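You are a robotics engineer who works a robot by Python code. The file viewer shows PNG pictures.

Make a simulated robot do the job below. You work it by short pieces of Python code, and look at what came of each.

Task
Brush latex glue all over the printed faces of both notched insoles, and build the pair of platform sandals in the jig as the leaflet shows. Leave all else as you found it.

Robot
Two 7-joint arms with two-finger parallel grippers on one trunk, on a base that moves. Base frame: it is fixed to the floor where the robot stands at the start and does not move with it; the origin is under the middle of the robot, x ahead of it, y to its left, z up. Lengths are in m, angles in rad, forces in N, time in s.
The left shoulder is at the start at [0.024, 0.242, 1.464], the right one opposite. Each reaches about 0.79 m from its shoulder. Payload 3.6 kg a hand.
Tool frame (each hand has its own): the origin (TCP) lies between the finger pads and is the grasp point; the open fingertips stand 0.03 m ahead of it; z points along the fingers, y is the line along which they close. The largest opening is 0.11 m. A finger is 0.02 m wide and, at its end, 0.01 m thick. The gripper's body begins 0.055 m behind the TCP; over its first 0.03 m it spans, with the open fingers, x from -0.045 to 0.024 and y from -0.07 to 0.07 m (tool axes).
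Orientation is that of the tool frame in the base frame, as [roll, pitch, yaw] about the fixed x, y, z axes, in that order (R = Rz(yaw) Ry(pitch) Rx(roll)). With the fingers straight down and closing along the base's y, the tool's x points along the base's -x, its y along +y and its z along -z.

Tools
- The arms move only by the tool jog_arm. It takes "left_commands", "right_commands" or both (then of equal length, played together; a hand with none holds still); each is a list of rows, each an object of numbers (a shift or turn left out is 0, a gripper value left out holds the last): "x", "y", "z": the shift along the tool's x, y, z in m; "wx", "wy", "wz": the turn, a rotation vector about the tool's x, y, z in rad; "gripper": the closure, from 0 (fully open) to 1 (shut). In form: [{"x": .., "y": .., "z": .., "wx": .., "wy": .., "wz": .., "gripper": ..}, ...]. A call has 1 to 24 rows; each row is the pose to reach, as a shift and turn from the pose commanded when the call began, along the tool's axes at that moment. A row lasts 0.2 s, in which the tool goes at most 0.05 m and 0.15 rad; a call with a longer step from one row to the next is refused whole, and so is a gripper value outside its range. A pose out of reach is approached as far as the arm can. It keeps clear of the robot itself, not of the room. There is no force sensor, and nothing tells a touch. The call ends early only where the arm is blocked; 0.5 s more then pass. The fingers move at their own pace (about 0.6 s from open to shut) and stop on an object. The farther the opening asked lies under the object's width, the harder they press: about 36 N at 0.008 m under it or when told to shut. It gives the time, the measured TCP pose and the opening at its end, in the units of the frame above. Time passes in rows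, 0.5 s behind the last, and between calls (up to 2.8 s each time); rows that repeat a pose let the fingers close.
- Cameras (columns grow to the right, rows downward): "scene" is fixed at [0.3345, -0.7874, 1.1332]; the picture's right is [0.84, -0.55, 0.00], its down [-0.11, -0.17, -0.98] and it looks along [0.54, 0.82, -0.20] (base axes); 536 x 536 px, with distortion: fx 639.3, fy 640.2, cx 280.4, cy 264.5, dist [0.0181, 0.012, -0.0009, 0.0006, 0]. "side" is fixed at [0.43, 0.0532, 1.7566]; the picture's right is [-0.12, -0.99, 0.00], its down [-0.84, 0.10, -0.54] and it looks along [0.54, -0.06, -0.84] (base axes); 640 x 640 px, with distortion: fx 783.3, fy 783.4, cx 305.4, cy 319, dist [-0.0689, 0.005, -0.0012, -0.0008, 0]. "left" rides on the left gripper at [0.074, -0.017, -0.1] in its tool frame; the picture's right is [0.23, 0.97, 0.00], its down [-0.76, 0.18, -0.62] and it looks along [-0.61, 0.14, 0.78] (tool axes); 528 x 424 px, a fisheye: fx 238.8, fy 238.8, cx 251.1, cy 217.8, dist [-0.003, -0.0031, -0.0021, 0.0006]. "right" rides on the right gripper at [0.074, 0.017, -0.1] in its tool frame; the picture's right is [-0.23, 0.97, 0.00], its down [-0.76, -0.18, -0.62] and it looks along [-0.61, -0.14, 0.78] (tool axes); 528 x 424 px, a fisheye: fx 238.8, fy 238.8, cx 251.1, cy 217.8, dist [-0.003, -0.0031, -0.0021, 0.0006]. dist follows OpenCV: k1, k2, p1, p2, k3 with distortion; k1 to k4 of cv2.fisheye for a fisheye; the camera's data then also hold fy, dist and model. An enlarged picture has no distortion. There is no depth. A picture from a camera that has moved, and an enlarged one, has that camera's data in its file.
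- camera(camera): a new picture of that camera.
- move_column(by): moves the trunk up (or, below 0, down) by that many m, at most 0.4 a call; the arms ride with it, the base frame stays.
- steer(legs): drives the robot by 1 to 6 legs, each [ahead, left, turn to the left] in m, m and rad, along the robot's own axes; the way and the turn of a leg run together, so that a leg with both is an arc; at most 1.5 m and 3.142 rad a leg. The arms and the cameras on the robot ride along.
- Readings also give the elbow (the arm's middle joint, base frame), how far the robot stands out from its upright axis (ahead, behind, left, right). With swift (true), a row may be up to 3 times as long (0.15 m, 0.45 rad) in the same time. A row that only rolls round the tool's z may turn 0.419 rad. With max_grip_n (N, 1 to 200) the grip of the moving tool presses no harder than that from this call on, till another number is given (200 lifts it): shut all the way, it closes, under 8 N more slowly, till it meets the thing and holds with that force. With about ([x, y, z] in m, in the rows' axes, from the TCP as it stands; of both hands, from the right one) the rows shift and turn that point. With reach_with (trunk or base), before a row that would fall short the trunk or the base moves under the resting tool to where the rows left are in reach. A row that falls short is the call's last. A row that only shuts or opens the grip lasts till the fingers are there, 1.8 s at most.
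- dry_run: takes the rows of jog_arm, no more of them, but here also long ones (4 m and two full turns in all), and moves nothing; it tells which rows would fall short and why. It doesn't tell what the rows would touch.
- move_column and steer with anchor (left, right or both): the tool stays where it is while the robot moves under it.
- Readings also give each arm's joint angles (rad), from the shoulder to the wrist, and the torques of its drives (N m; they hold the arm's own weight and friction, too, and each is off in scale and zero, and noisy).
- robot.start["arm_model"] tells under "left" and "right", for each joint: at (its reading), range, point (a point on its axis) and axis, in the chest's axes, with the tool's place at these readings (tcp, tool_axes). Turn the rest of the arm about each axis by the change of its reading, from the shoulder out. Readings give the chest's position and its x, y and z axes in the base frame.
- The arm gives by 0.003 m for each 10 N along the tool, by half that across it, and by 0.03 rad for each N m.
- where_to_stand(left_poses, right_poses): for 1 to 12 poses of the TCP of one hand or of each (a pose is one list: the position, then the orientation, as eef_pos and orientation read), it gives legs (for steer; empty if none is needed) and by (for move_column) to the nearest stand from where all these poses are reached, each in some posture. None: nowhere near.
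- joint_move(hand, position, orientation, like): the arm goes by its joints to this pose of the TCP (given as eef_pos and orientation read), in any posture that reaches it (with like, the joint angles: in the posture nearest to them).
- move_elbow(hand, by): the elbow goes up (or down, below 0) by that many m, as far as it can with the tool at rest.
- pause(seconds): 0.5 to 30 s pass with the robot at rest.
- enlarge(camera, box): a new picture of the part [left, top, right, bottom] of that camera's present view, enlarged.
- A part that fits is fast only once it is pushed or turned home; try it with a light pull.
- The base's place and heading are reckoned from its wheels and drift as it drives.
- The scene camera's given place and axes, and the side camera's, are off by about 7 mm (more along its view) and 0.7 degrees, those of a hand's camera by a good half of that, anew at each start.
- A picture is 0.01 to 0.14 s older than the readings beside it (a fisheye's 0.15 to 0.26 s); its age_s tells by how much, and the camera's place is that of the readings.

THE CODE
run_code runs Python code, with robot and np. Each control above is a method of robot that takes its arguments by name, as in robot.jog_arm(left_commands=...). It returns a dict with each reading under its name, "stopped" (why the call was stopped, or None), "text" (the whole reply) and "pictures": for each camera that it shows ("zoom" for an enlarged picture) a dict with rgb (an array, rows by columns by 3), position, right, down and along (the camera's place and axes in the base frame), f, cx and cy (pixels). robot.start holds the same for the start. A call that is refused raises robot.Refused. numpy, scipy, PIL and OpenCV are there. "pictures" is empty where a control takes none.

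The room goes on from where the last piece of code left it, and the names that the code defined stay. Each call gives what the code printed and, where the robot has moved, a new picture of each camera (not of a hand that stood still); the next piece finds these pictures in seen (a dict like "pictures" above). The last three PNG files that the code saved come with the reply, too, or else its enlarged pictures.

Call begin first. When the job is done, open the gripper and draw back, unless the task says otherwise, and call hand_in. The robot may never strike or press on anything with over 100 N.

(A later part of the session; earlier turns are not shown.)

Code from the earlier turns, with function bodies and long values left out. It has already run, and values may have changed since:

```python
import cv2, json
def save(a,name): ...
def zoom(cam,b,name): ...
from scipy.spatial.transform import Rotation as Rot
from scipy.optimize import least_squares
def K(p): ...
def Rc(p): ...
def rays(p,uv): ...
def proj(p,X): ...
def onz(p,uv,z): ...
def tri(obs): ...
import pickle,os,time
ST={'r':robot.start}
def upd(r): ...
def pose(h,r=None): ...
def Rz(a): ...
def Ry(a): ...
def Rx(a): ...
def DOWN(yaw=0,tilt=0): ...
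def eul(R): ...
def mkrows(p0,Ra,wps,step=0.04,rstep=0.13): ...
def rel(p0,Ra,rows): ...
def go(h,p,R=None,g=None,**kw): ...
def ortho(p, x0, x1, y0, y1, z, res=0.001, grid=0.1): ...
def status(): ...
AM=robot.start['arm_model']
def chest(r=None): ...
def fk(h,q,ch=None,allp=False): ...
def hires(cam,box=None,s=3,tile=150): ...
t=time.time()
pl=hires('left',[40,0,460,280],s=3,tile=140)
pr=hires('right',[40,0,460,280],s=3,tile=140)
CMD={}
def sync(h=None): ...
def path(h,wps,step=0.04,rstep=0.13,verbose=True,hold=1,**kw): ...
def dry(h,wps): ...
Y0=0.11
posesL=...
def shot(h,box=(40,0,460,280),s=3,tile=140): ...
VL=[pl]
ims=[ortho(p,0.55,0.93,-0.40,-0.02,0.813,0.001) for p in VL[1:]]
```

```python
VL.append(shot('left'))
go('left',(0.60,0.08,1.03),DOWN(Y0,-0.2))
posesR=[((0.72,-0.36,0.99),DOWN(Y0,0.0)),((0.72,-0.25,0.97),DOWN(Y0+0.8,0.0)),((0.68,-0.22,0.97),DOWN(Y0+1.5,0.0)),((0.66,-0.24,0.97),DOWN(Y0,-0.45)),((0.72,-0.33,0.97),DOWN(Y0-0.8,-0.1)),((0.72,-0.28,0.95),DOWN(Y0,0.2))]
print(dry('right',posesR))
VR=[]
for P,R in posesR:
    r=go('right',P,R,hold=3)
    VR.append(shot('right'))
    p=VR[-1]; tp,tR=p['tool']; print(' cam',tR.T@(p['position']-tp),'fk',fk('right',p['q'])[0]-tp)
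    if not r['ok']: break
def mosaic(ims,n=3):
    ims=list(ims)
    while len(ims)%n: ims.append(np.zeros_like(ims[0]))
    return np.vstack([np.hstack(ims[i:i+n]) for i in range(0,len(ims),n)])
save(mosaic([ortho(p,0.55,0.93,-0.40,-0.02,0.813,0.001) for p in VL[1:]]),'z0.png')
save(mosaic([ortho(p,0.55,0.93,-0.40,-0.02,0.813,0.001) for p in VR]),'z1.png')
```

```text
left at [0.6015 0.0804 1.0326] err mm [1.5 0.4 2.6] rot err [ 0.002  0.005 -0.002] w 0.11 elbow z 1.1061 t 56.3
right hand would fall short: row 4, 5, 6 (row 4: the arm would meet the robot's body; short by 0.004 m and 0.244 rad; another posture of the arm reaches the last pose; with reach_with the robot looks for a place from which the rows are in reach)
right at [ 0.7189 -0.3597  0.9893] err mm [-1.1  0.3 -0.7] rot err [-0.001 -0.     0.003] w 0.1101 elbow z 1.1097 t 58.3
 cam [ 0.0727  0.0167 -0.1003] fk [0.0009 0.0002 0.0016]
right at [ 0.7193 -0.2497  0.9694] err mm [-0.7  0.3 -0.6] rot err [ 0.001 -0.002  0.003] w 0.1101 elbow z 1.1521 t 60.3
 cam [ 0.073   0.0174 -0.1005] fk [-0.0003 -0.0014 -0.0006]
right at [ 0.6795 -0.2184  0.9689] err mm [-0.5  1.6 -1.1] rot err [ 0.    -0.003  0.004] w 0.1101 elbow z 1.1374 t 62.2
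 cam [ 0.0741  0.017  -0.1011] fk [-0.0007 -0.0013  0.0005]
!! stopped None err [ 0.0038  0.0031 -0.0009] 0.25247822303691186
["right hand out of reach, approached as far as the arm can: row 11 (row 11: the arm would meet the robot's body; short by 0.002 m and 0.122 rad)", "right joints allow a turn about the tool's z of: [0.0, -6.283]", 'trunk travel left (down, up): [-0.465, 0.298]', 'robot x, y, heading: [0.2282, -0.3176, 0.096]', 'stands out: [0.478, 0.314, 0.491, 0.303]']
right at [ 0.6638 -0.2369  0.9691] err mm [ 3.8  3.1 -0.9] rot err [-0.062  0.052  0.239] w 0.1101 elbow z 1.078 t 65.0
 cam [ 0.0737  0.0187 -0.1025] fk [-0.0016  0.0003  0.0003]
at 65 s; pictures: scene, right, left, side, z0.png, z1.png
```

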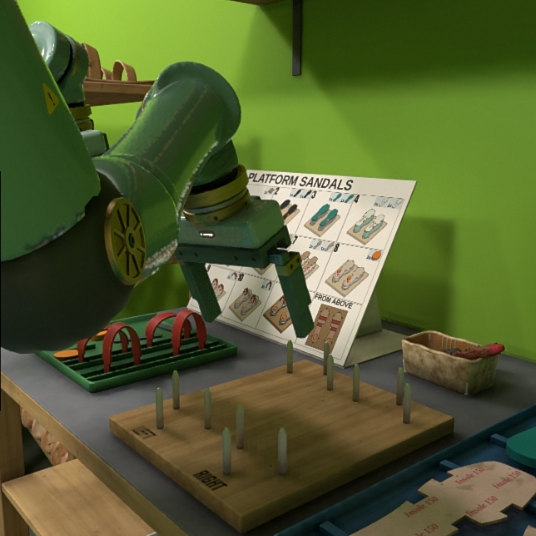

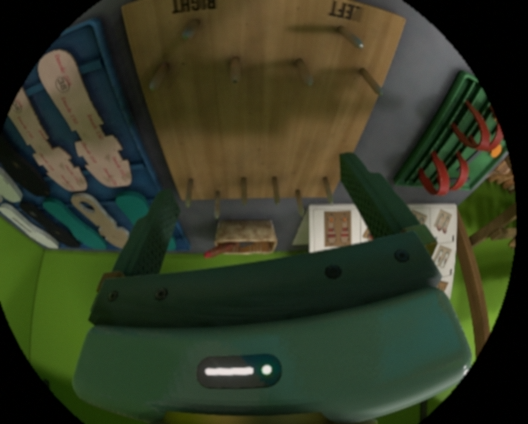

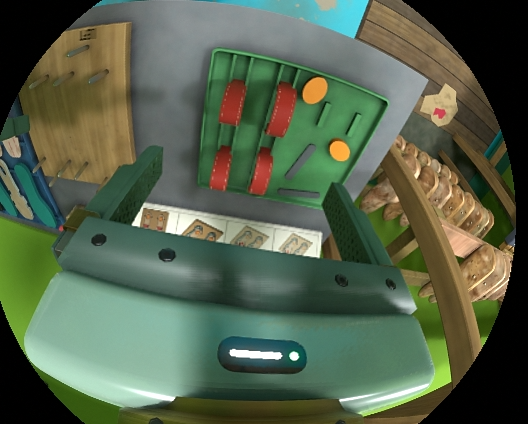

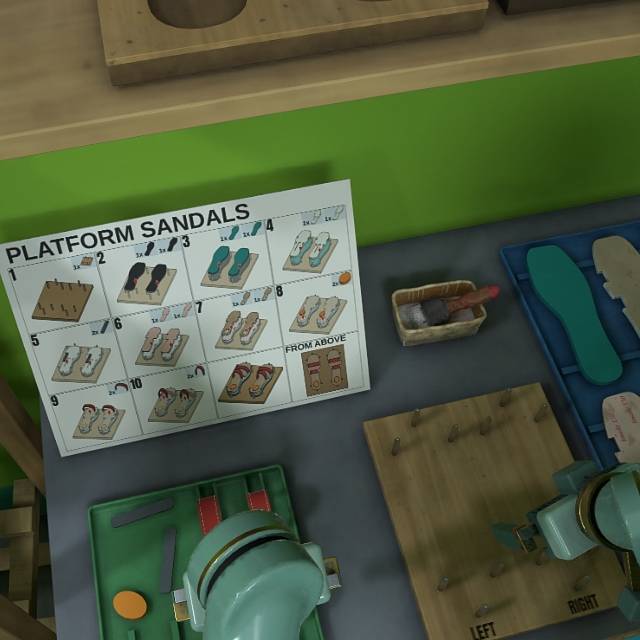

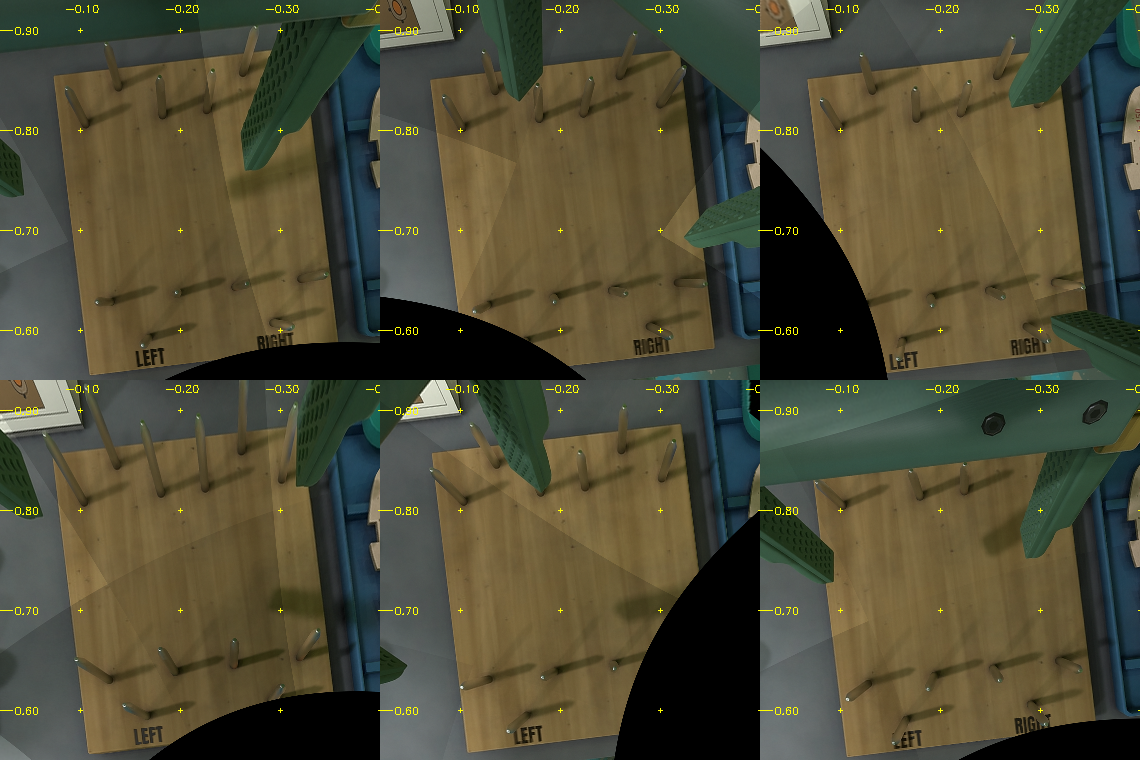

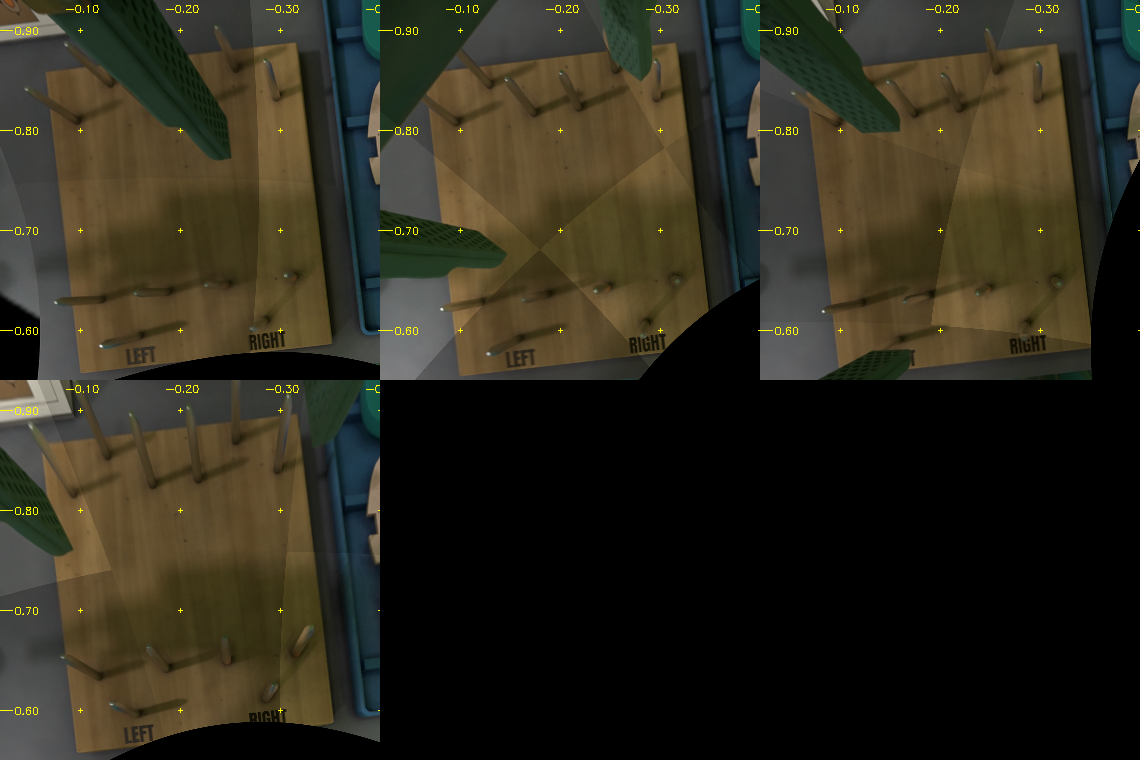

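```python
status()
pickle.dump((VL,VR),open('cal.pkl','wb'))
def hp(im,s1=1.0,s2=8):
    g=np.log(cv2.cvtColor(im,cv2.COLOR_RGB2GRAY).astype(np.float32)+8)
    return cv2.GaussianBlur(g,(0,0),s1)-cv2.GaussianBlur(g,(0,0),s2)
o=ortho(VL[2],0.55,0.93,-0.40,-0.02,0.813,0.0004,0)
save(o,'z0.png'); save(np.clip(128+hp(o)*1200,0,255),'z1.png')
o=ortho(VR[1],0.55,0.93,-0.40,-0.02,0.813,0.0004,0)
save(np.clip(128+hp(o)*1200,0,255),'z2.png')
```

```text
clock 65.0
left_eef_pos [0.6012, 0.0802, 1.0323]
left_joint angles [0.257, 0.609, -0.075, 1.957, 1.525, -2.372, 1.18]
left_elbow [0.2972, 0.109, 1.104]
right_eef_pos [0.6638, -0.2369, 0.9691]
right_joint angles [0.429, -0.166, -0.735, 1.515, 2.423, 1.946, 3.0]
right_elbow [0.4113, -0.4696, 1.078]
trunk travel left (down, up) [-0.465, 0.298]
robot x, y, heading [0.2282, -0.3176, 0.096]
stands out [0.478, 0.314, 0.491, 0.303]
chest position [0.2408, -0.3163, 1.351]
chest axes [[0.9936, 0.105, -0.0407], [-0.1051, 0.9945, -0.0001], [0.0404, 0.0044, 0.9992]]
at 65 s; pictures: z0.png, z1.png, z2.png
```

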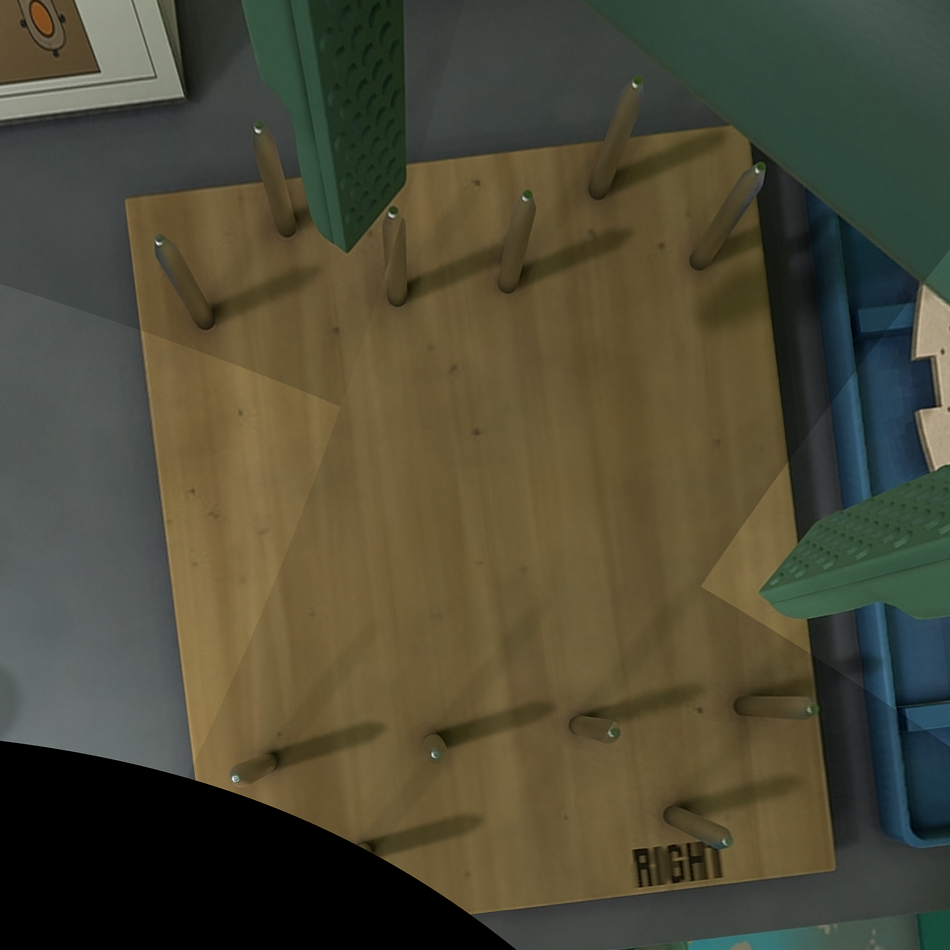

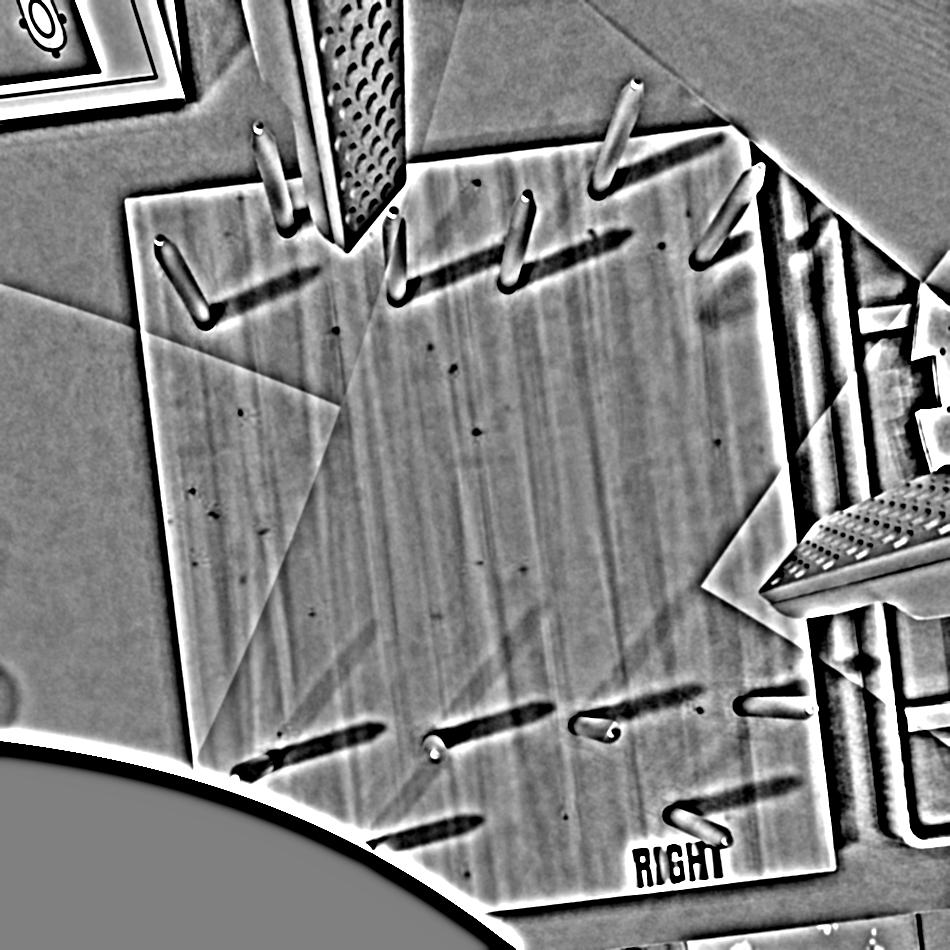

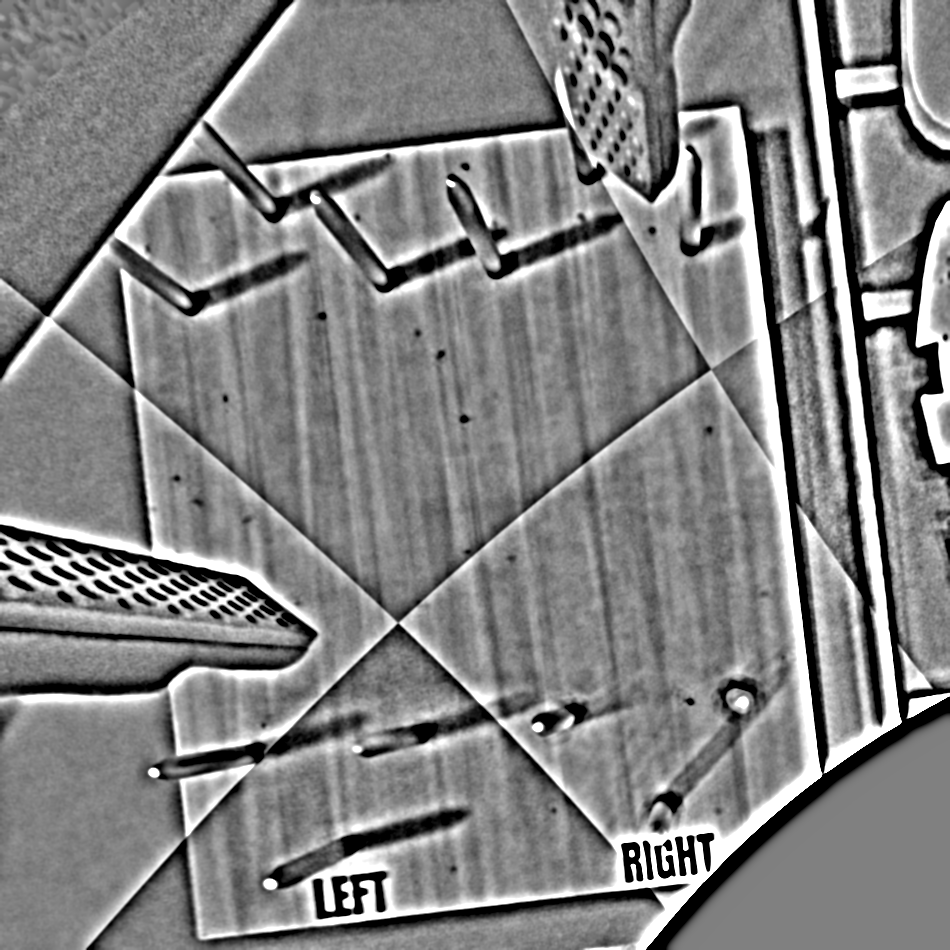

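```python
def ik(h,P,R,q0,ch=None,wreg=0.002):
    rg=np.array(AM[h]['range']); lo,hi=rg[:,0]+0.02,rg[:,1]-0.02
    q0=np.clip(q0,lo+1e-4,hi-1e-4)
    def f(q):
        p,Rt=fk(h,q,ch)
        return np.r_[p-P,0.3*Rot.from_matrix(Rt@R.T).as_rotvec(),wreg*(q-q0)]
    s=least_squares(f,q0,bounds=(lo,hi),max_nfev=60)
    return s.x,np.linalg.norm(s.fun[:6])
def iks(h,P,R,n=25,ch=None,seed=0):
    rg=np.array(AM[h]['range']); rng=np.random.default_rng(seed); out=[]
    for i in range(n):
        q0=np.array([0.6,0.3,0,1.5,0,0,0])+rng.uniform(-1,1,7)*np.array([.6,.6,.8,.4,2.8,2.6,2.8])
        q,e=ik(h,np.array(P),R,q0,ch,0.0003)
        if e<0.002: out.append(q)
    return out
for P,R in [((0.70,-0.22,0.87),DOWN(Y0,-0.2)),((0.72,-0.65,0.85),DOWN(Y0,-0.2))]:
    print(P)
    for q in sorted(iks('right',P,R),key=lambda q:q[5]): print(np.round(q,2),np.round(fk('right',q,allp=True)[2][3],2))
```

```text
(0.7, -0.22, 0.87)
[ 0.67 -0.32 -0.67  0.73  0.48 -1.5   1.15] [ 0.46 -0.42  1.13]
[ 0.65 -0.35 -0.58  0.73  0.39 -1.5   1.11] [ 0.46 -0.41  1.13]
[ 0.64 -0.36 -0.54  0.73  0.36 -1.5   1.09] [ 0.45 -0.41  1.13]
[ 0.64 -0.37 -0.53  0.73  0.34 -1.5   1.08] [ 0.45 -0.41  1.13]
[ 0.64 -0.37 -0.52  0.73  0.34 -1.49  1.08] [ 0.45 -0.41  1.13]
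[ 0.63 -0.38 -0.48  0.73  0.3  -1.49  1.06] [ 0.45 -0.41  1.13]
[ 0.63 -0.38 -0.48  0.73  0.3  -1.49  1.06] [ 0.45 -0.41  1.13]
[ 0.72 -0.27 -0.84  0.73  0.63 -1.49  1.22] [ 0.47 -0.43  1.13]
[ 0.78 -0.23 -1.03  0.73  0.79 -1.46  1.29] [ 0.49 -0.44  1.14]
[ 0.8  -0.21 -1.09  0.73  0.84 -1.44  1.31] [ 0.49 -0.44  1.14]
[ 0.83 -0.2  -1.17  0.73  0.91 -1.42  1.34] [ 0.5  -0.44  1.15]
[ 0.88 -0.19 -1.28  0.73  1.   -1.39  1.37] [ 0.5  -0.45  1.15]
[ 1.2  -0.23 -2.14  0.73 -2.01  1.03 -2.23] [ 0.54 -0.43  1.22]
[ 1.   -0.17 -1.6   0.73 -2.6   1.28 -2.42] [ 0.52 -0.45  1.18]
[ 0.98 -0.17 -1.55  0.73 -2.65  1.3  -2.44] [ 0.52 -0.45  1.17]
[ 0.97 -0.17 -1.54  0.73 -2.67  1.31 -2.45] [ 0.52 -0.45  1.17]
[ 0.91 -0.18 -1.37  0.73 -2.84  1.37 -2.52] [ 0.51 -0.45  1.16]
[ 0.63 -0.38 -0.48  0.73  2.57  1.49 -2.95] [ 0.45 -0.41  1.13]
[ 0.63 -0.38 -0.49  0.73  2.58  1.49 -2.94] [ 0.45 -0.41  1.13]
(0.72, -0.65, 0.85)
[ 0.36  0.02  0.47  1.28  0.47 -1.68  0.04] [ 0.41 -0.56  1.06]
[ 0.33  0.08  0.37  1.28  0.55 -1.68  0.12] [ 0.4  -0.58  1.06]
[ 0.43 -0.09  0.65  1.28  0.31 -1.66 -0.1 ] [ 0.42 -0.53  1.07]
[ 0.3   0.22  0.17  1.28  0.7  -1.65  0.26] [ 0.4  -0.62  1.06]
[ 0.45 -0.11  0.69  1.28  0.28 -1.65 -0.13] [ 0.43 -0.52  1.07]
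[ 0.54 -0.2   0.88  1.28  0.11 -1.6  -0.29] [ 0.44 -0.5   1.09]
[ 0.28  0.35 -0.02  1.28  0.84 -1.6   0.39] [ 0.4  -0.65  1.07]
[ 0.31  0.5  -0.24  1.28  0.97 -1.51  0.5 ] [ 0.4  -0.69  1.09]
[ 0.34  0.6  -0.41  1.28  1.05 -1.43  0.57] [ 0.41 -0.71  1.11]
[ 0.36  0.62 -0.45  1.28  1.06 -1.41  0.58] [ 0.41 -0.71  1.11]
[ 1.07 -0.32  1.81  1.28 -0.6  -1.16 -0.94] [ 0.53 -0.46  1.19]
[ 1.    0.89 -1.7   1.28  1.4  -0.84  0.83] [ 0.49 -0.76  1.22]
[ 1.13  0.87 -1.92  1.28 -2.08  0.74 -2.68] [ 0.5  -0.75  1.24]
[ 0.86  0.89 -1.46  1.28 -2.3   0.95 -2.85] [ 0.47 -0.76  1.2 ]
[ 0.67  0.85 -1.14  1.28 -2.45  1.09 -2.98] [ 0.45 -0.76  1.18]
[ 0.67  0.85 -1.13  1.28 -2.46  1.09 -2.98] [ 0.45 -0.76  1.18]
[ 0.67  0.85 -1.13  1.28 -2.46  1.09 -2.98] [ 0.45 -0.76  1.18]
[ 0.39  0.67 -0.54  1.28 -2.81  1.37  2.98] [ 0.41 -0.72  1.12]
[ 0.37  0.65 -0.5   1.28 -2.84  1.38  2.96] [ 0.41 -0.72  1.12]
[ 0.37  0.65 -0.5   1.28 -2.84  1.39  2.96] [ 0.41 -0.72  1.12]
[ 0.37  0.65 -0.5   1.28 -2.84  1.39  2.96] [ 0.41 -0.72  1.12]
[ 0.68 -0.29  1.15  1.28  2.16  1.5   1.78] [ 0.47 -0.47  1.11]
[ 0.67 -0.28  1.14  1.28  2.17  1.5   1.78] [ 0.47 -0.47  1.11]
[ 0.43 -0.1   0.66  1.28  2.45  1.65  2.03] [ 0.42 -0.53  1.07]
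at 65 s; pictures: none, as the robot has not moved
```

```python
go('right',(0.66,-0.50,1.06),DOWN(Y0+0.1,-0.3))
q,e=ik('right',np.array([0.66,-0.52,1.06]),DOWN(Y0,-0.3),np.array([0.4,0.3,0,1.8,0.8,-2,0.4])); print(q,e)
r=upd(robot.joint_move(hand='right',position=[0.66,-0.52,1.06],orientation=list(eul(DOWN(Y0,-0.3))),like=list(q))); print(r['stopped']); status()
CMD['right']=(np.array([0.66,-0.52,1.06]),DOWN(Y0,-0.3))
```

```text
right at [ 0.6578 -0.4987  1.0607] err mm [-2.2  1.3  0.7] rot err [0.001 0.001 0.   ] w 0.1101 elbow z 1.0726 t 67.1
[ 0.349   0.4978 -0.3242  2.1476  1.5072 -2.5153  1.5511] 9.255174195133589e-05
None
clock 72.9
left_eef_pos [0.6014, 0.0803, 1.0323]
left_joint angles [0.255, 0.606, -0.073, 1.955, 1.52, -2.37, 1.175]
left_elbow [0.2951, 0.1108, 1.1061]
right_eef_pos [0.6595, -0.5214, 1.0591]
right_joint angles [0.372, 0.562, -0.379, 2.149, 1.503, -2.435, 1.553]
right_elbow [0.4118, -0.6984, 1.1048]
trunk travel left (down, up) [-0.465, 0.298]
robot x, y, heading [0.2282, -0.3176, 0.096]
stands out [0.447, 0.314, 0.49, 0.472]
chest position [0.2413, -0.3159, 1.3531]
chest axes [[0.9937, 0.105, -0.0404], [-0.1051, 0.9945, -0.0001], [0.0402, 0.0043, 0.9992]]
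at 73 s; pictures: scene, right, side
```

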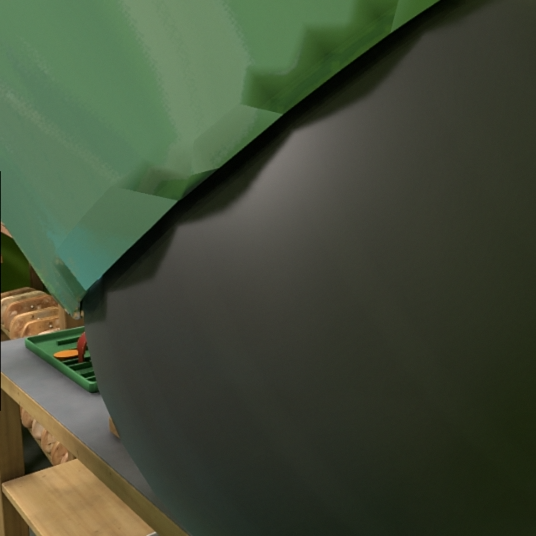

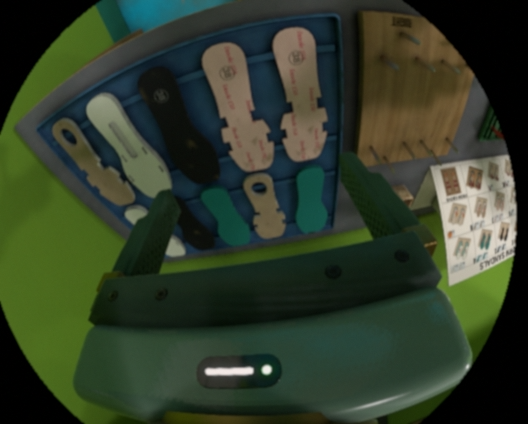

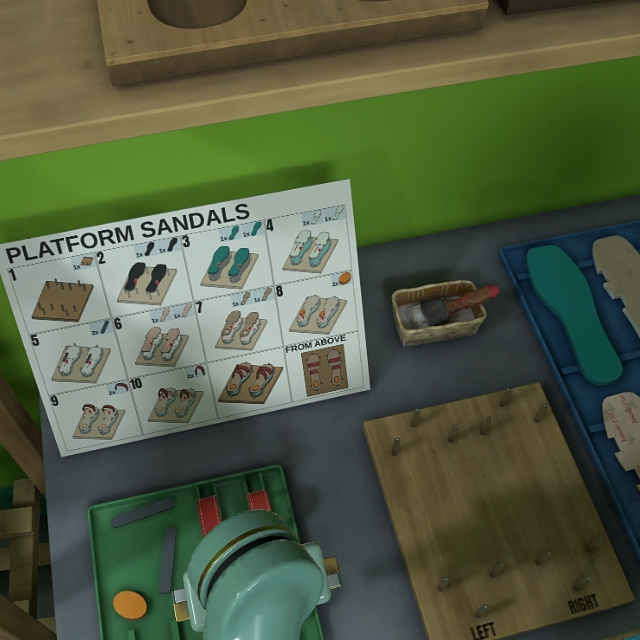

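```python
def hires(cam,box=None,s=3,tile=150,eq=True):
    r=robot.camera(camera=cam); b=r['pictures'][cam]
    H,W=b['rgb'].shape[:2]
    if box is None: box=[0,0,W,H]
    box=[int(max(0,box[0])),int(max(0,box[1])),int(min(W,box[2])),int(min(H,box[3]))]
    p={k:v for k,v in b.items() if k!='rgb'}
    p['f']=b['f']*s; p['fy']=b.get('fy',b['f'])*s; p['cx']=(b['cx']+.5)*s-.5; p['cy']=(b['cy']+.5)*s-.5
    out=cv2.resize(b['rgb'],(W*s,H*s),interpolation=cv2.INTER_CUBIC)
    nx=int(np.ceil((box[2]-box[0])/tile)); ny=int(np.ceil((box[3]-box[1])/tile))
    xs=np.linspace(box[0],box[2],nx+1).astype(int); ys=np.linspace(box[1],box[3],ny+1).astype(int)
    for i in range(nx):
        for j in range(ny):
            bb=[max(0,int(xs[i])-3),max(0,int(ys[j])-3),min(W,int(xs[i+1])+3),min(H,int(ys[j+1])+3)]
            try: z=robot.enlarge(camera=cam,box=bb)['pictures']['zoom']
            except robot.Refused as e: print('refused',bb,e); continue
            U,V=np.meshgrid(np.arange(xs[i]*s,xs[i+1]*s),np.arange(ys[j]*s,ys[j+1]*s))
            X=np.array(z['position'])+rays(p,np.c_[U.ravel(),V.ravel()])
            uv=proj(z,X).reshape(*U.shape,2).astype(np.float32)
            t=cv2.remap(np.ascontiguousarray(z['rgb']),uv[...,0],uv[...,1],cv2.INTER_CUBIC)
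            h_,w_=z['rgb'].shape[:2]
            ok=(uv[...,0]>=1)&(uv[...,0]<w_-2)&(uv[...,1]>=1)&(uv[...,1]<h_-2)
            sub=out[ys[j]*s:ys[j+1]*s,xs[i]*s:xs[i+1]*s]
            if eq:
                m=ok&(sub.max(2)>25)&(sub.max(2)<235)&(t.max(2)<240)
                if m.sum()>100:
                    g=np.median((sub[m].astype(float)+1)/(t[m].astype(float)+1),axis=0); t=np.clip(t*g,0,255).astype(np.uint8)
            sub[ok]=t[ok]
    p['rgb']=out; p['cam']=cam; p['s']=s
    if cam in('left','right'):
        p['tool']=pose(cam); p['q']=ST['r'][cam+'_joint angles']; p['w']=ST['r'][cam+'_gripper_width']
    return p
posesR=[((0.70,-0.33,0.97),DOWN(Y0-0.8,-0.1)),((0.68,-0.30,0.97),DOWN(Y0-1.4,-0.1)),((0.66,-0.24,0.96),DOWN(Y0,-0.45)),((0.70,-0.24,0.94),DOWN(Y0,0.0)),((0.68,-0.24,0.95),DOWN(Y0+0.6,-0.2))]
print(dry('right',posesR))
for P,R in posesR:
    r=go('right',P,R,hold=3)
    VR.append(shot('right'))
    if not r['ok']: break
save(mosaic([ortho(p,0.55,0.93,-0.40,-0.02,0.813,0.001) for p in VR[4:]]),'z1.png')
```

```text
every row is in reach
right at [ 0.6997 -0.3306  0.9688] err mm [-0.3 -0.6 -1.2] rot err [ 0.     0.003 -0.001] w 0.1101 elbow z 1.1054 t 75.1
right at [ 0.6818 -0.2998  0.9704] err mm [1.8 0.2 0.4] rot err [ 0.002  0.001 -0.001] w 0.1101 elbow z 1.1015 t 76.7
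right at [ 0.6597 -0.2392  0.9592] err mm [-0.3  0.8 -0.8] rot err [-0.003  0.001  0.002] w 0.1101 elbow z 1.1174 t 79.8
right at [ 0.7022 -0.2403  0.9396] err mm [ 2.2 -0.3 -0.4] rot err [0.001 0.003 0.005] w 0.1101 elbow z 1.1613 t 81.3
right at [ 0.6802 -0.24    0.9493] err mm [ 0.2  0.  -0.7] rot err [ 0.001 -0.004 -0.002] w 0.1101 elbow z 1.1376 t 83.0
at 83 s; pictures: scene, right, side, z1.png
```

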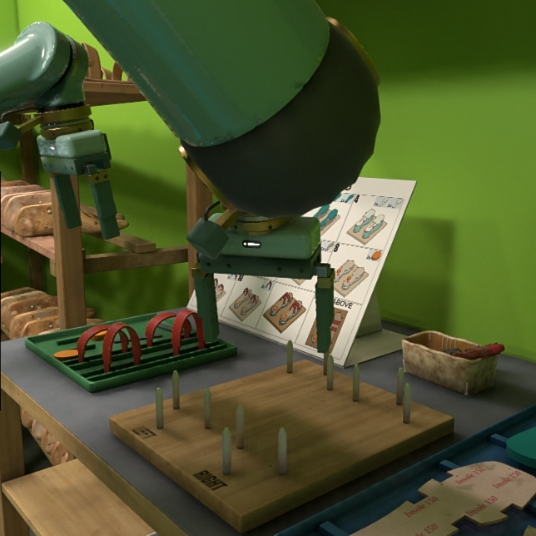

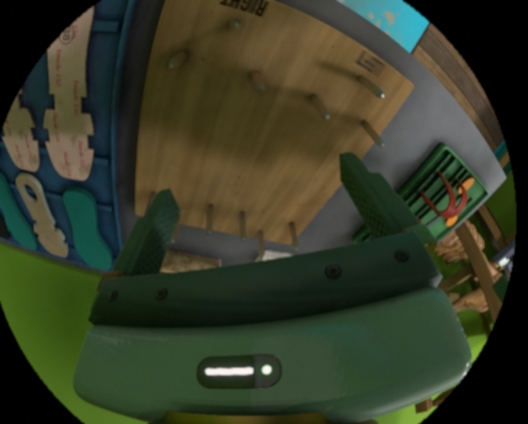

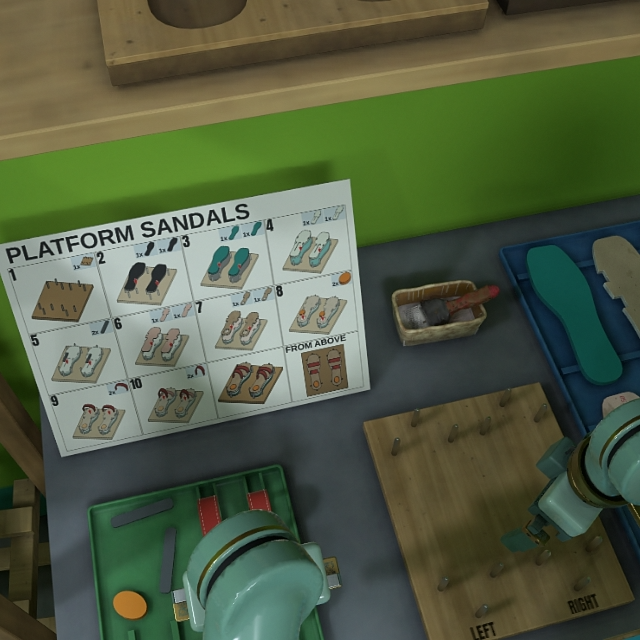

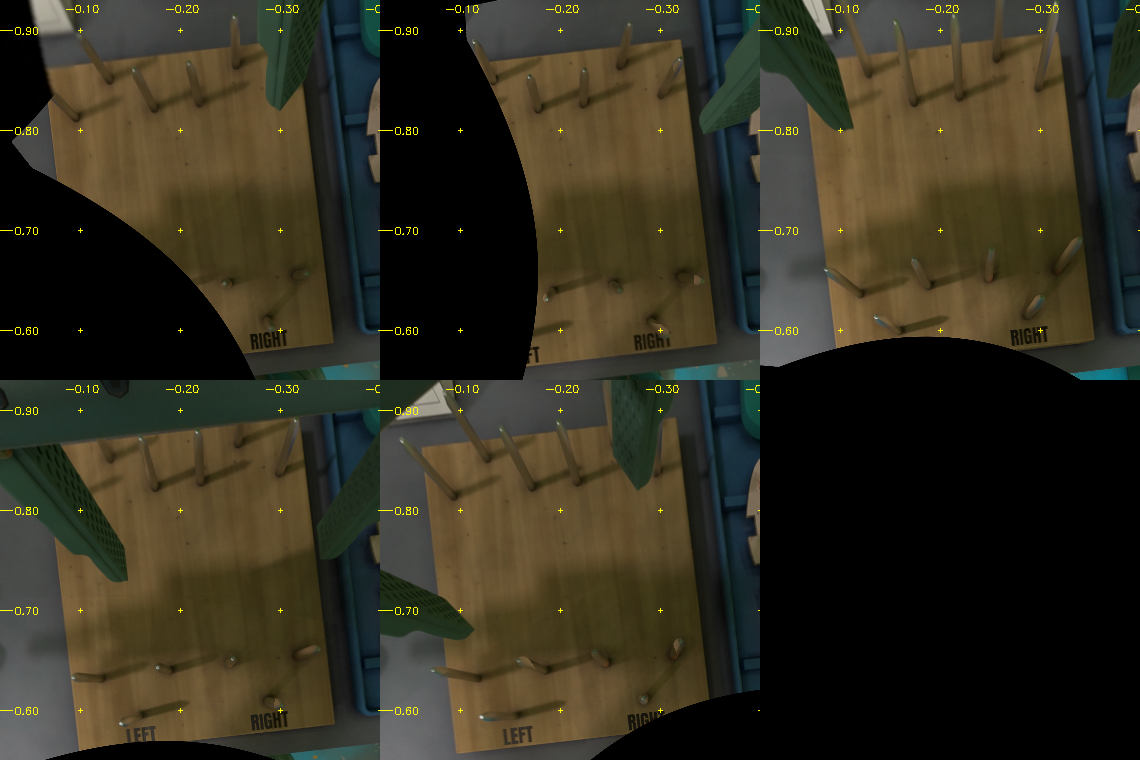

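```python
pickle.dump((VL,VR),open('cal.pkl','wb'))
NOM={}
for h,V in (('left',VL),('right',VR)):
    ts=np.array([p['tool'][1].T@(p['position']-p['tool'][0]) for p in V]); Rs=Rot.from_matrix([p['tool'][1].T@Rc(p) for p in V])
    NOM[h]=(np.array([0.074,-0.017 if h=='left' else 0.017,-0.1]),Rs.mean().as_matrix())
    print(h,ts.mean(0),ts.std(0),(Rs*Rs.mean().inv()).as_rotvec().std(0))
    print(' fk-read',np.mean([fk(h,p['q'],p['chest'])[0]-p['tool'][0] for p in V],0),np.std([fk(h,p['q'],p['chest'])[0]-p['tool'][0] for p in V],0))
    print(' cmd-read',np.mean([p['cmd'][0]-p['tool'][0] for p in V],0),np.std([p['cmd'][0]-p['tool'][0] for p in V],0))
def toolest(p):
    h=p['cam']; t,M=NOM[h]
    R1=Rc(p)@M.T; pf,Rf=fk(h,p['q'],p['chest'])
    R=Rot.from_matrix([R1,p['tool'][1],Rf]).mean().as_matrix()
    p1=np.array(p['position'])-R@t
    return (p1+p['tool'][0]+0.7*pf)/2.7,R
for p in VL+VR: p['te']=toolest(p)
res=0.0004; X1,Y1=0.93,-0.02
def px2w(uv,z=0.813): uv=np.asarray(uv,float).reshape(-1,2); return np.c_[X1-uv[:,1]*res,Y1-uv[:,0]*res,np.full(len(uv),z)]
sp=np.array([(477,182),(661,246),(336,330),(430,347),(453,369),(477,432),(240,412),(717,442),(192,491),(214,514),(699,710),(566,817),(466,874),(523,569),(279,733),(312,613)])
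def blob(o):
    g=np.log(cv2.cvtColor(o,cv2.COLOR_RGB2GRAY).astype(np.float32)+8); g=cv2.GaussianBlur(g,(0,0),2.2)
    xx=cv2.Sobel(g,-1,2,0); yy=cv2.Sobel(g,-1,0,2); xy=cv2.Sobel(g,-1,1,1)
    return (xx+yy)/2-np.sqrt(((xx-yy)/2)**2+xy**2)
def peak(B,u,v,r):
    u,v=int(round(u)),int(round(v)); w=B[v-r:v+r+1,u-r:u+r+1]
    if w.shape!=(2*r+1,2*r+1): return None
    j,i=np.unravel_index(w.argmax(),w.shape)
    if i in(0,2*r) or j in(0,2*r): return None
    du=(w[j,i-1]-w[j,i+1])/(2*(w[j,i-1]-2*w[j,i]+w[j,i+1])); dv=(w[j-1,i]-w[j+1,i])/(2*(w[j-1,i]-2*w[j,i]+w[j+1,i]))
    return u-r+i+du,v-r+j+dv,w[j,i]
OBS=[]
ALL=VL+VR
for vi,p in enumerate(ALL):
    o=ortho(p,0.55,0.93,-0.40,-0.02,0.813,res,0); B=blob(o)
    wood=cv2.erode(((o[...,0].astype(int)>o[...,2]*1.3)&(o[...,0]>o[...,1])).astype(np.uint8),np.ones((9,9)))
    B=B*wood
    Bd=cv2.GaussianBlur(cv2.dilate(np.clip(B,0,0.01),np.ones((5,5))),(0,0),1.5)
    best=max(((sum(Bd[v+dv,u+du] for u,v in sp),du,dv) for du in range(-35,36) for dv in range(-35,36)))
    got=[]
    for k,(u,v) in enumerate(sp):
        q=peak(B,u+best[1],v+best[2],7)
        if q and q[2]>0.0035:
            OBS.append((vi,k,proj(p,px2w(q[:2]))[0])); got.append(k)
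    print(vi,p['cam'],np.round(best,3),got)
```

```text
left [ 0.0737 -0.0176 -0.0996] [0.0009 0.0009 0.0009] [0.0017 0.0012 0.0015]
 fk-read [ 0.0002 -0.0002  0.0009] [0.001  0.0009 0.0005]
 cmd-read [-0.0005  0.0001  0.    ] [0.0012 0.0006 0.0004]
right [ 0.0735  0.0172 -0.1012] [0.0012 0.0009 0.0009] [0.0013 0.001  0.0017]
 fk-read [-0.0004  0.0003  0.0005] [0.0012 0.0011 0.0008]
 cmd-read [-0.0001 -0.0003  0.0006] [0.0011 0.0006 0.0005]
0 left [  0.118   5.    -11.   ] [1, 2, 5, 6, 7, 8, 9, 10, 11, 12, 13, 15]
1 left [ 0.149  8.    -9.   ] [0, 2, 3, 4, 5, 6, 7, 8, 9, 10, 11, 12, 13, 14, 15]
2 left [0.159 0.    0.   ] [0, 1, 2, 3, 4, 5, 6, 7, 8, 9, 10, 11, 12, 13, 14, 15]
3 left [ 0.148 -8.     0.   ] [0, 2, 3, 4, 5, 6, 7, 8, 9, 10, 11, 12, 13, 14, 15]
4 left [  0.158   4.    -13.   ] [0, 1, 2, 3, 4, 5, 6, 7, 8, 9, 10, 11, 12, 13, 14, 15]
5 left [  0.148   4.    -15.   ] [0, 1, 2, 3, 4, 5, 6, 7, 8, 9, 11, 12, 13, 14, 15]
6 left [ 0.148  2.    -5.   ] [1, 2, 3, 4, 5, 6, 7, 8, 9, 10, 11, 12, 13, 14, 15]
7 right [  0.138 -12.    -16.   ] [1, 2, 3, 4, 5, 6, 7, 8, 9, 10, 11, 12, 13, 14, 15]
8 right [  0.121 -12.    -13.   ] [0, 1, 2, 3, 4, 5, 6, 7, 8, 9, 10, 11, 13, 14, 15]
9 right [  0.107 -12.    -10.   ] [0, 1, 3, 4, 5, 6, 7, 8, 9, 10, 11, 13, 14, 15]
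10 right [  0.078 -18.    -31.   ] [0, 2, 3, 4, 5, 6, 8, 9, 10, 11, 13, 14]
11 right [  0.07 -10.   -22.  ] [1, 2, 3, 4, 5, 6, 7, 10, 13]
12 right [  0.077  -1.    -22.   ] [0, 1, 2, 3, 4, 5, 7, 10, 13]
13 right [  0.081 -15.    -35.   ] [2, 3, 4, 5, 6, 8, 9, 10, 11, 13, 15]
14 right [  0.08 -12.   -24.  ] [0, 2, 3, 4, 5, 8, 9, 11, 12, 13, 15]
15 right [  0.086 -20.    -25.   ] [2, 3, 4, 5, 6, 8, 9, 11, 12, 13, 15]
at 83 s; pictures: none, as the robot has not moved
```

```python
CAL={'left':np.zeros(6),'right':np.zeros(6)}
def camfrom(p,tp,tR,cal=None):
    h=p['cam']; c=CAL[h] if cal is None else cal; t,M=NOM[h]
    Rcw=tR@Rot.from_rotvec(c[3:]).as_matrix()@M
    q=dict(p); q['position']=tp+tR@(t+c[:3]); q['right'],q['down'],q['along']=Rcw.T; q['tp']=(tp,tR)
    return q
nv=len(ALL); nk=len(sp)
byv=[[ (k,uv) for vi,k,uv in OBS if vi==i] for i in range(nv)]
def unpack(x):
    cal={'left':x[:6],'right':x[6:12]}; z=x[12]; XY=x[13:13+2*nk].reshape(-1,2); D=x[13+2*nk:].reshape(-1,6)
    return cal,z,XY,D
def resid(x):
    cal,z,XY,D=unpack(x); out=[]
    for i,p in enumerate(ALL):
        tp,tR=p['te']; q=camfrom(p,tp+D[i,:3],Rot.from_rotvec(D[i,3:]).as_matrix()@tR,cal[p['cam']])
        ks=[k for k,_ in byv[i]]; uv=np.array([u for _,u in byv[i]])
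        out.append(((proj(q,np.c_[XY[ks],np.full(len(ks),z)])-uv)/0.6).ravel())
    out.append((D/np.array([.0005]*3+[.001]*3)).ravel())
    out.append(x[:12]/np.array(([.004]*3+[.007]*3)*2))
    return np.concatenate(out)
x0=np.r_[np.zeros(12),0.813,px2w(sp)[:,:2].ravel(),np.zeros(6*nv)]
s=least_squares(resid,x0,loss='soft_l1',x_scale=0.001)
cal,zj,XYk,D=unpack(s.x)
print(cal,zj); print(np.round(D*1000,1))
rr=s.fun[:2*len(OBS)]*0.6; print('px med',np.median(abs(rr)),np.percentile(abs(rr),90),abs(rr).max())
C=np.linalg.inv(s.jac.T@s.jac); print(np.sqrt(np.diag(C))[:15]*1000)
```

```text
{'left': array([-0.0022,  0.004 , -0.0059,  0.0025, -0.0006,  0.0007]), 'right': array([ 0.0011, -0.0022, -0.0044, -0.0005,  0.0007, -0.0014])} 0.8211180269233641
[[ 0.2  0.1 -0.  -0.1 -0.   0. ]
 [-0.1  0.8  0.   0.1 -0.1 -0. ]
 [ 0.  -0.3  0.6  0.1 -0.4 -2.4]
 [ 0.1  0.4 -0.1  0.5 -0.3  0.4]
 [ 1.   0.2 -0.4 -0.5  0.   0.3]
 [ 0.3  0.  -0.  -0.4 -0.7  0.9]
 [-0.3 -1.1  0.6  0.   0.  -0.8]
 [ 0.9  0.5 -0.2  0.3 -0.6  0. ]
 [ 0.3  1.3 -0.5  0.9 -0.4 -0.4]
 [ 0.2  0.2 -0.7  0.1 -0.2  1.1]
 [-1.3 -0.4  0.8 -0.2  0.4 -0.1]
 [ 0.4 -0.2 -0.7 -0.5 -0.1 -0.5]
 [ 0.2 -0.2 -1.2 -0.3 -0.1 -0.3]
 [-1.6 -0.7  0.4  0.2  0.4  0.3]
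 [-1.9 -0.1  0.5  0.2  1.2  1.9]
 [-1.7 -0.3  0.4 -0.7  0.3 -0.9]]
px med 0.18981929829658384 0.89268709113145 11.109417143665837
[0.4517 0.4619 1.7193 1.1522 1.1446 2.3518 0.4712 0.4324 1.7382 1.2613 1.3004 2.3615 1.5434 0.6715 0.5206]
at 83 s; pictures: none, as the robot has not moved
```

```python
CAL.update(cal)
def toolcam(p): return camfrom(p,np.zeros(3),np.eye(3))
def crop(p,c,r,k,pts=None,polys=None,gain=1.0):
    c=np.asarray(c,float); n=int(2*r*k)
    M=np.array([[k,0,-(c[0]-r)*k],[0,k,-(c[1]-r)*k]])
    im=cv2.warpAffine(p['rgb'],M,(n,n),flags=cv2.INTER_CUBIC)
    im=np.clip(im*gain,0,255).astype(np.uint8)
    if pts is not None:
        for u in pts: cv2.drawMarker(im,tuple(np.round((u-(c-r))*k).astype(int).tolist()),(255,0,255),cv2.MARKER_CROSS,9,1)
    for pl_ in polys or []:
        cv2.polylines(im,[np.round((pl_-(c-r))*k*16).astype(np.int32)],False,(255,0,255),1,cv2.LINE_AA,4)
    return im
ims=[]
for p in (VL[1],VR[7]):
    q=toolcam(p)
    for sg in(-1,1):
        P=np.array([[x,sg*y,z] for x,y,z in[(-.01,.055,-.02),(-.01,.055,.03),(.01,.055,.03),(.01,.055,-.02),(.01,.055,.03),(.01,.065,.03),(.01,.065,0)]])
        uv=proj(q,P); ims.append(crop(p,uv[2]+[0,40],100,2.5,polys=[uv],gain=1.6))
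save(mosaic(ims,2),'z0.png')
```

```text
at 83 s; pictures: z0.png
```

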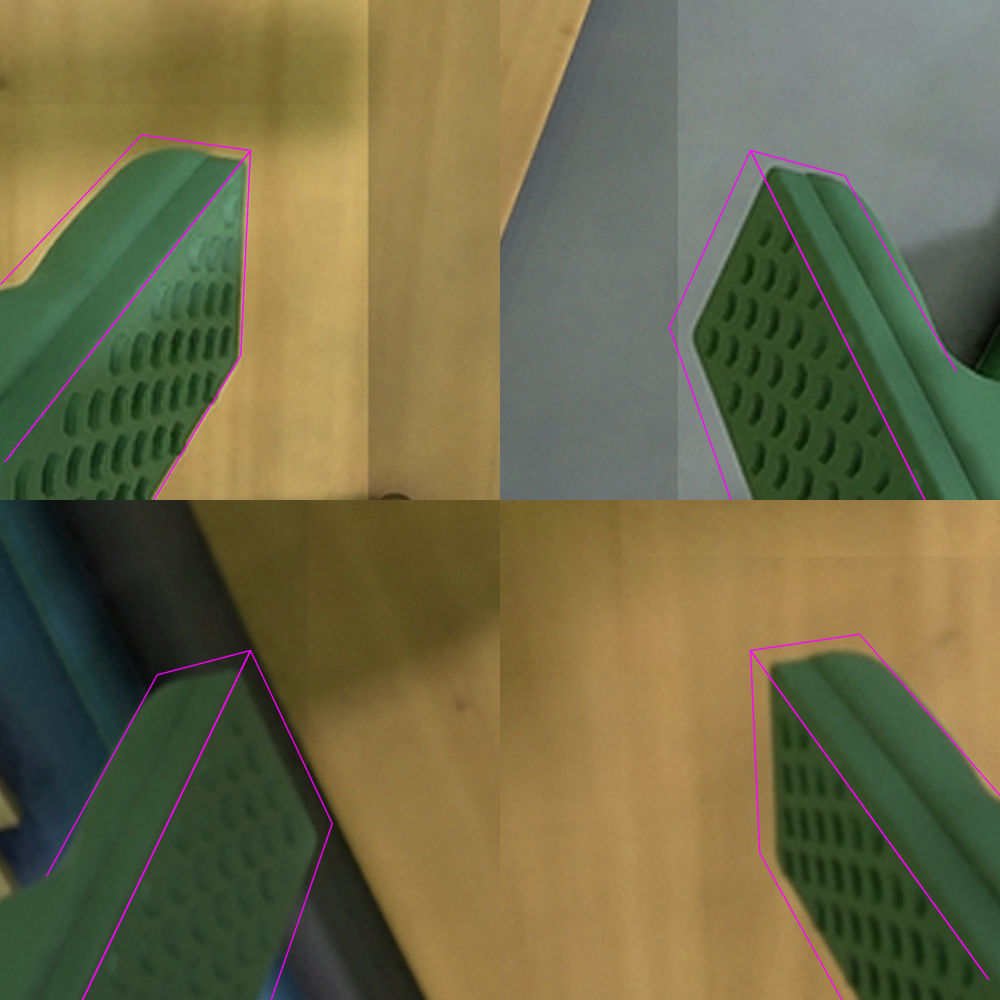

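```python
FO=[]
picks={('left',-1):[(246,160),(237,361)],('left',1):[(273,167),(193,334)],('right',-1):[(237,171),(316,342)],('right',1):[(272,165),(278,358)]}
for p in (VL[1],VR[7]):
    q=toolcam(p)
    for sg in(-1,1):
        c=proj(q,[[.01,sg*.055,.03]])[0]+[0,40]
        for sx,u in zip((1,-1),picks[(p['cam'],sg)]):
            FO.append((p,sx,sg,np.array(u)/2.5+c-100))
def resid2(x):
    hw=x[-1]; cal=unpack(x[:-1])[0]
    o=[(proj(camfrom(p,np.zeros(3),np.eye(3),cal[p['cam']]),[[sx*hw,sg*.055,.03]])[0]-u)/1.0 for p,sx,sg,u in FO]
    return np.r_[resid(x[:-1]),np.ravel(o)]
s2=least_squares(resid2,np.r_[s.x,0.01],loss='soft_l1',x_scale=0.001)
cal,zj,XYk,D=unpack(s2.x[:-1]); CAL.update(cal)
print(cal,zj,s2.x[-1]); print(np.round(D*1000,1)); print(s2.fun[-16:])
C=np.linalg.inv(s2.jac.T@s2.jac); print(np.sqrt(np.diag(C))[:15]*1000)
for i,p in enumerate(ALL):
    tp,tR=p['te']; p['c']=camfrom(p,tp+D[i,:3],Rot.from_rotvec(D[i,3:]).as_matrix()@tR)
```

```text
{'left': array([-0.0034,  0.0033, -0.0024,  0.0024,  0.0005,  0.0028]), 'right': array([ 0.0002, -0.0024, -0.0004, -0.0012,  0.0014,  0.0005])} 0.8195673324021332 0.009490296074239069
[[ 0.5 -0.5 -0.3 -0.4 -0.1 -0.2]
 [-0.2  0.8 -0.1  0.1 -0.1 -0.1]
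 [ 0.3  0.2  0.5  0.2 -0.6 -2.3]
 [ 1.   0.7 -0.2  0.5 -0.5  0.4]
 [-0.1  0.5 -0.9 -0.6  0.   0.2]
 [-0.4 -0.8 -0.1 -0.6 -0.3  0.9]
 [-0.2 -0.8  0.7  0.1 -0.1 -0.9]
 [ 0.7  1.3 -0.1  0.4 -0.7  0.1]
 [ 0.3  1.1 -0.2  1.2 -0.5 -0.4]
 [ 0.5 -0.2 -0.3  0.1 -0.3  1. ]
 [-1.9 -0.9  0.9 -0.3  0.3 -0.4]
 [ 0.3  0.5 -0.5 -0.2 -0.1 -0.3]
 [ 0.4  0.3 -1.1 -0.  -0.1 -0.2]
 [-2.4 -1.   0.5  0.2  0.3  0.3]
 [-1.6 -0.2  0.9  0.2  1.   1.7]
 [-1.7 -0.8  0.7 -0.8  0.3 -1. ]]
[-0.1611  0.9018 -0.0026  0.0952 -0.5182 -0.5668 -0.2918  0.7329  1.2601  0.4111  1.8607 -1.1733 -1.6869  0.0915 -0.8991  1.4738]
[0.2478 0.275  0.2845 1.1361 1.1071 1.6686 0.2977 0.3326 0.357  1.2021 1.213  1.6755 0.7667 0.7089 0.3895]
at 83 s; pictures: none, as the robot has not moved
```

```python
from scipy.ndimage import map_coordinates as mc
from scipy.optimize import minimize
ZJ=0.8195
def lab(p,s=0.8):
    if '_lab' not in p:
        p['_lab']=cv2.GaussianBlur(np.log(p['rgb'].astype(np.float32)+10),(0,0),s)
    return p['_lab']
def samp(p,uv):
    L=lab(p); uv=np.asarray(uv,np.float32).reshape(-1,2); out=[]
    for i in range(0,len(uv),30000):
        u=uv[i:i+30000]; out.append(cv2.remap(L,u[:,0].reshape(-1,1),u[:,1].reshape(-1,1),cv2.INTER_LINEAR).reshape(-1,3))
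    return np.vstack(out)
def pinscore(views,x,y,r,z0=ZJ+0.004,z1=ZJ+0.04):
    tot=0; zs=np.linspace(z0,z1,14)
    for q in views:
        d=np.array([x,y])-q['position'][:2]; L=np.linalg.norm(d)
        if L<0.04: continue
        n=np.array([-d[1],d[0]])/L
        for sg in(-1,1):
            a=samp(q,proj(q,np.c_[np.tile([x,y]+sg*n*(r+0.0004),(14,1)),zs])); b=samp(q,proj(q,np.c_[np.tile([x,y]+sg*n*(r-0.0004),(14,1)),zs]))
            tot+=min(np.median(np.linalg.norm(a-b,axis=1)),0.2)
    return tot
views=[p['c'] for p in VL]
o=ortho(views[2],0.55,0.93,-0.40,-0.02,ZJ,res,0); save(o,'z0.png')
init=onz(views[2],proj(VL[2],px2w([(206,321),(287,229),(397,298),(507,285),(598,190),(698,261),(744,706),(673,816),(580,724),(433,742),(372,851),(268,761)])),ZJ)
PIN=[]
for x,y,_ in init:
    best=max((pinscore(views,x+dx,y+dy,0.004),x+dx,y+dy) for dx in np.arange(-.003,.0031,.0005) for dy in np.arange(-.003,.0031,.0005))
    m=minimize(lambda v:-pinscore(views,*(v/1000)),np.array([best[1],best[2],0.004])*1000,method='Nelder-Mead',options=dict(initial_simplex=np.array([best[1],best[2],0.004])*1000+np.vstack([np.zeros(3),np.eye(3)*.3]),xatol=0.02,fatol=1e-3))
    PIN.append(m.x/1000); print(m.x,-m.fun)
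PIN=np.array(PIN)
```

```text
[ 805.8245 -102.486     3.9077] 2.793605327606201
[ 842.0533 -134.9727    3.9224] 2.172755718231201
[ 813.9991 -178.259     3.8512] 2.4442291259765625
[ 819.7088 -221.814     3.8966] 2.2163851261138916
[ 856.0247 -257.566     3.9086] 1.6608545780181885
[ 828.84   -297.5283    3.8626] 1.8308684825897217
[ 652.9024 -314.1435    3.8904] 2.126413345336914
[ 609.9012 -286.3626    3.7933] 2.19386625289917
[ 645.0329 -249.3541    3.7965] 2.1066701412200928
[ 638.5056 -191.6953    3.862 ] 1.3864895105361938
[ 595.3723 -163.9815    3.9613] 2.116680383682251
[ 631.2626 -126.9961    3.8938] 2.2912018299102783
at 83 s; pictures: z0.png
```

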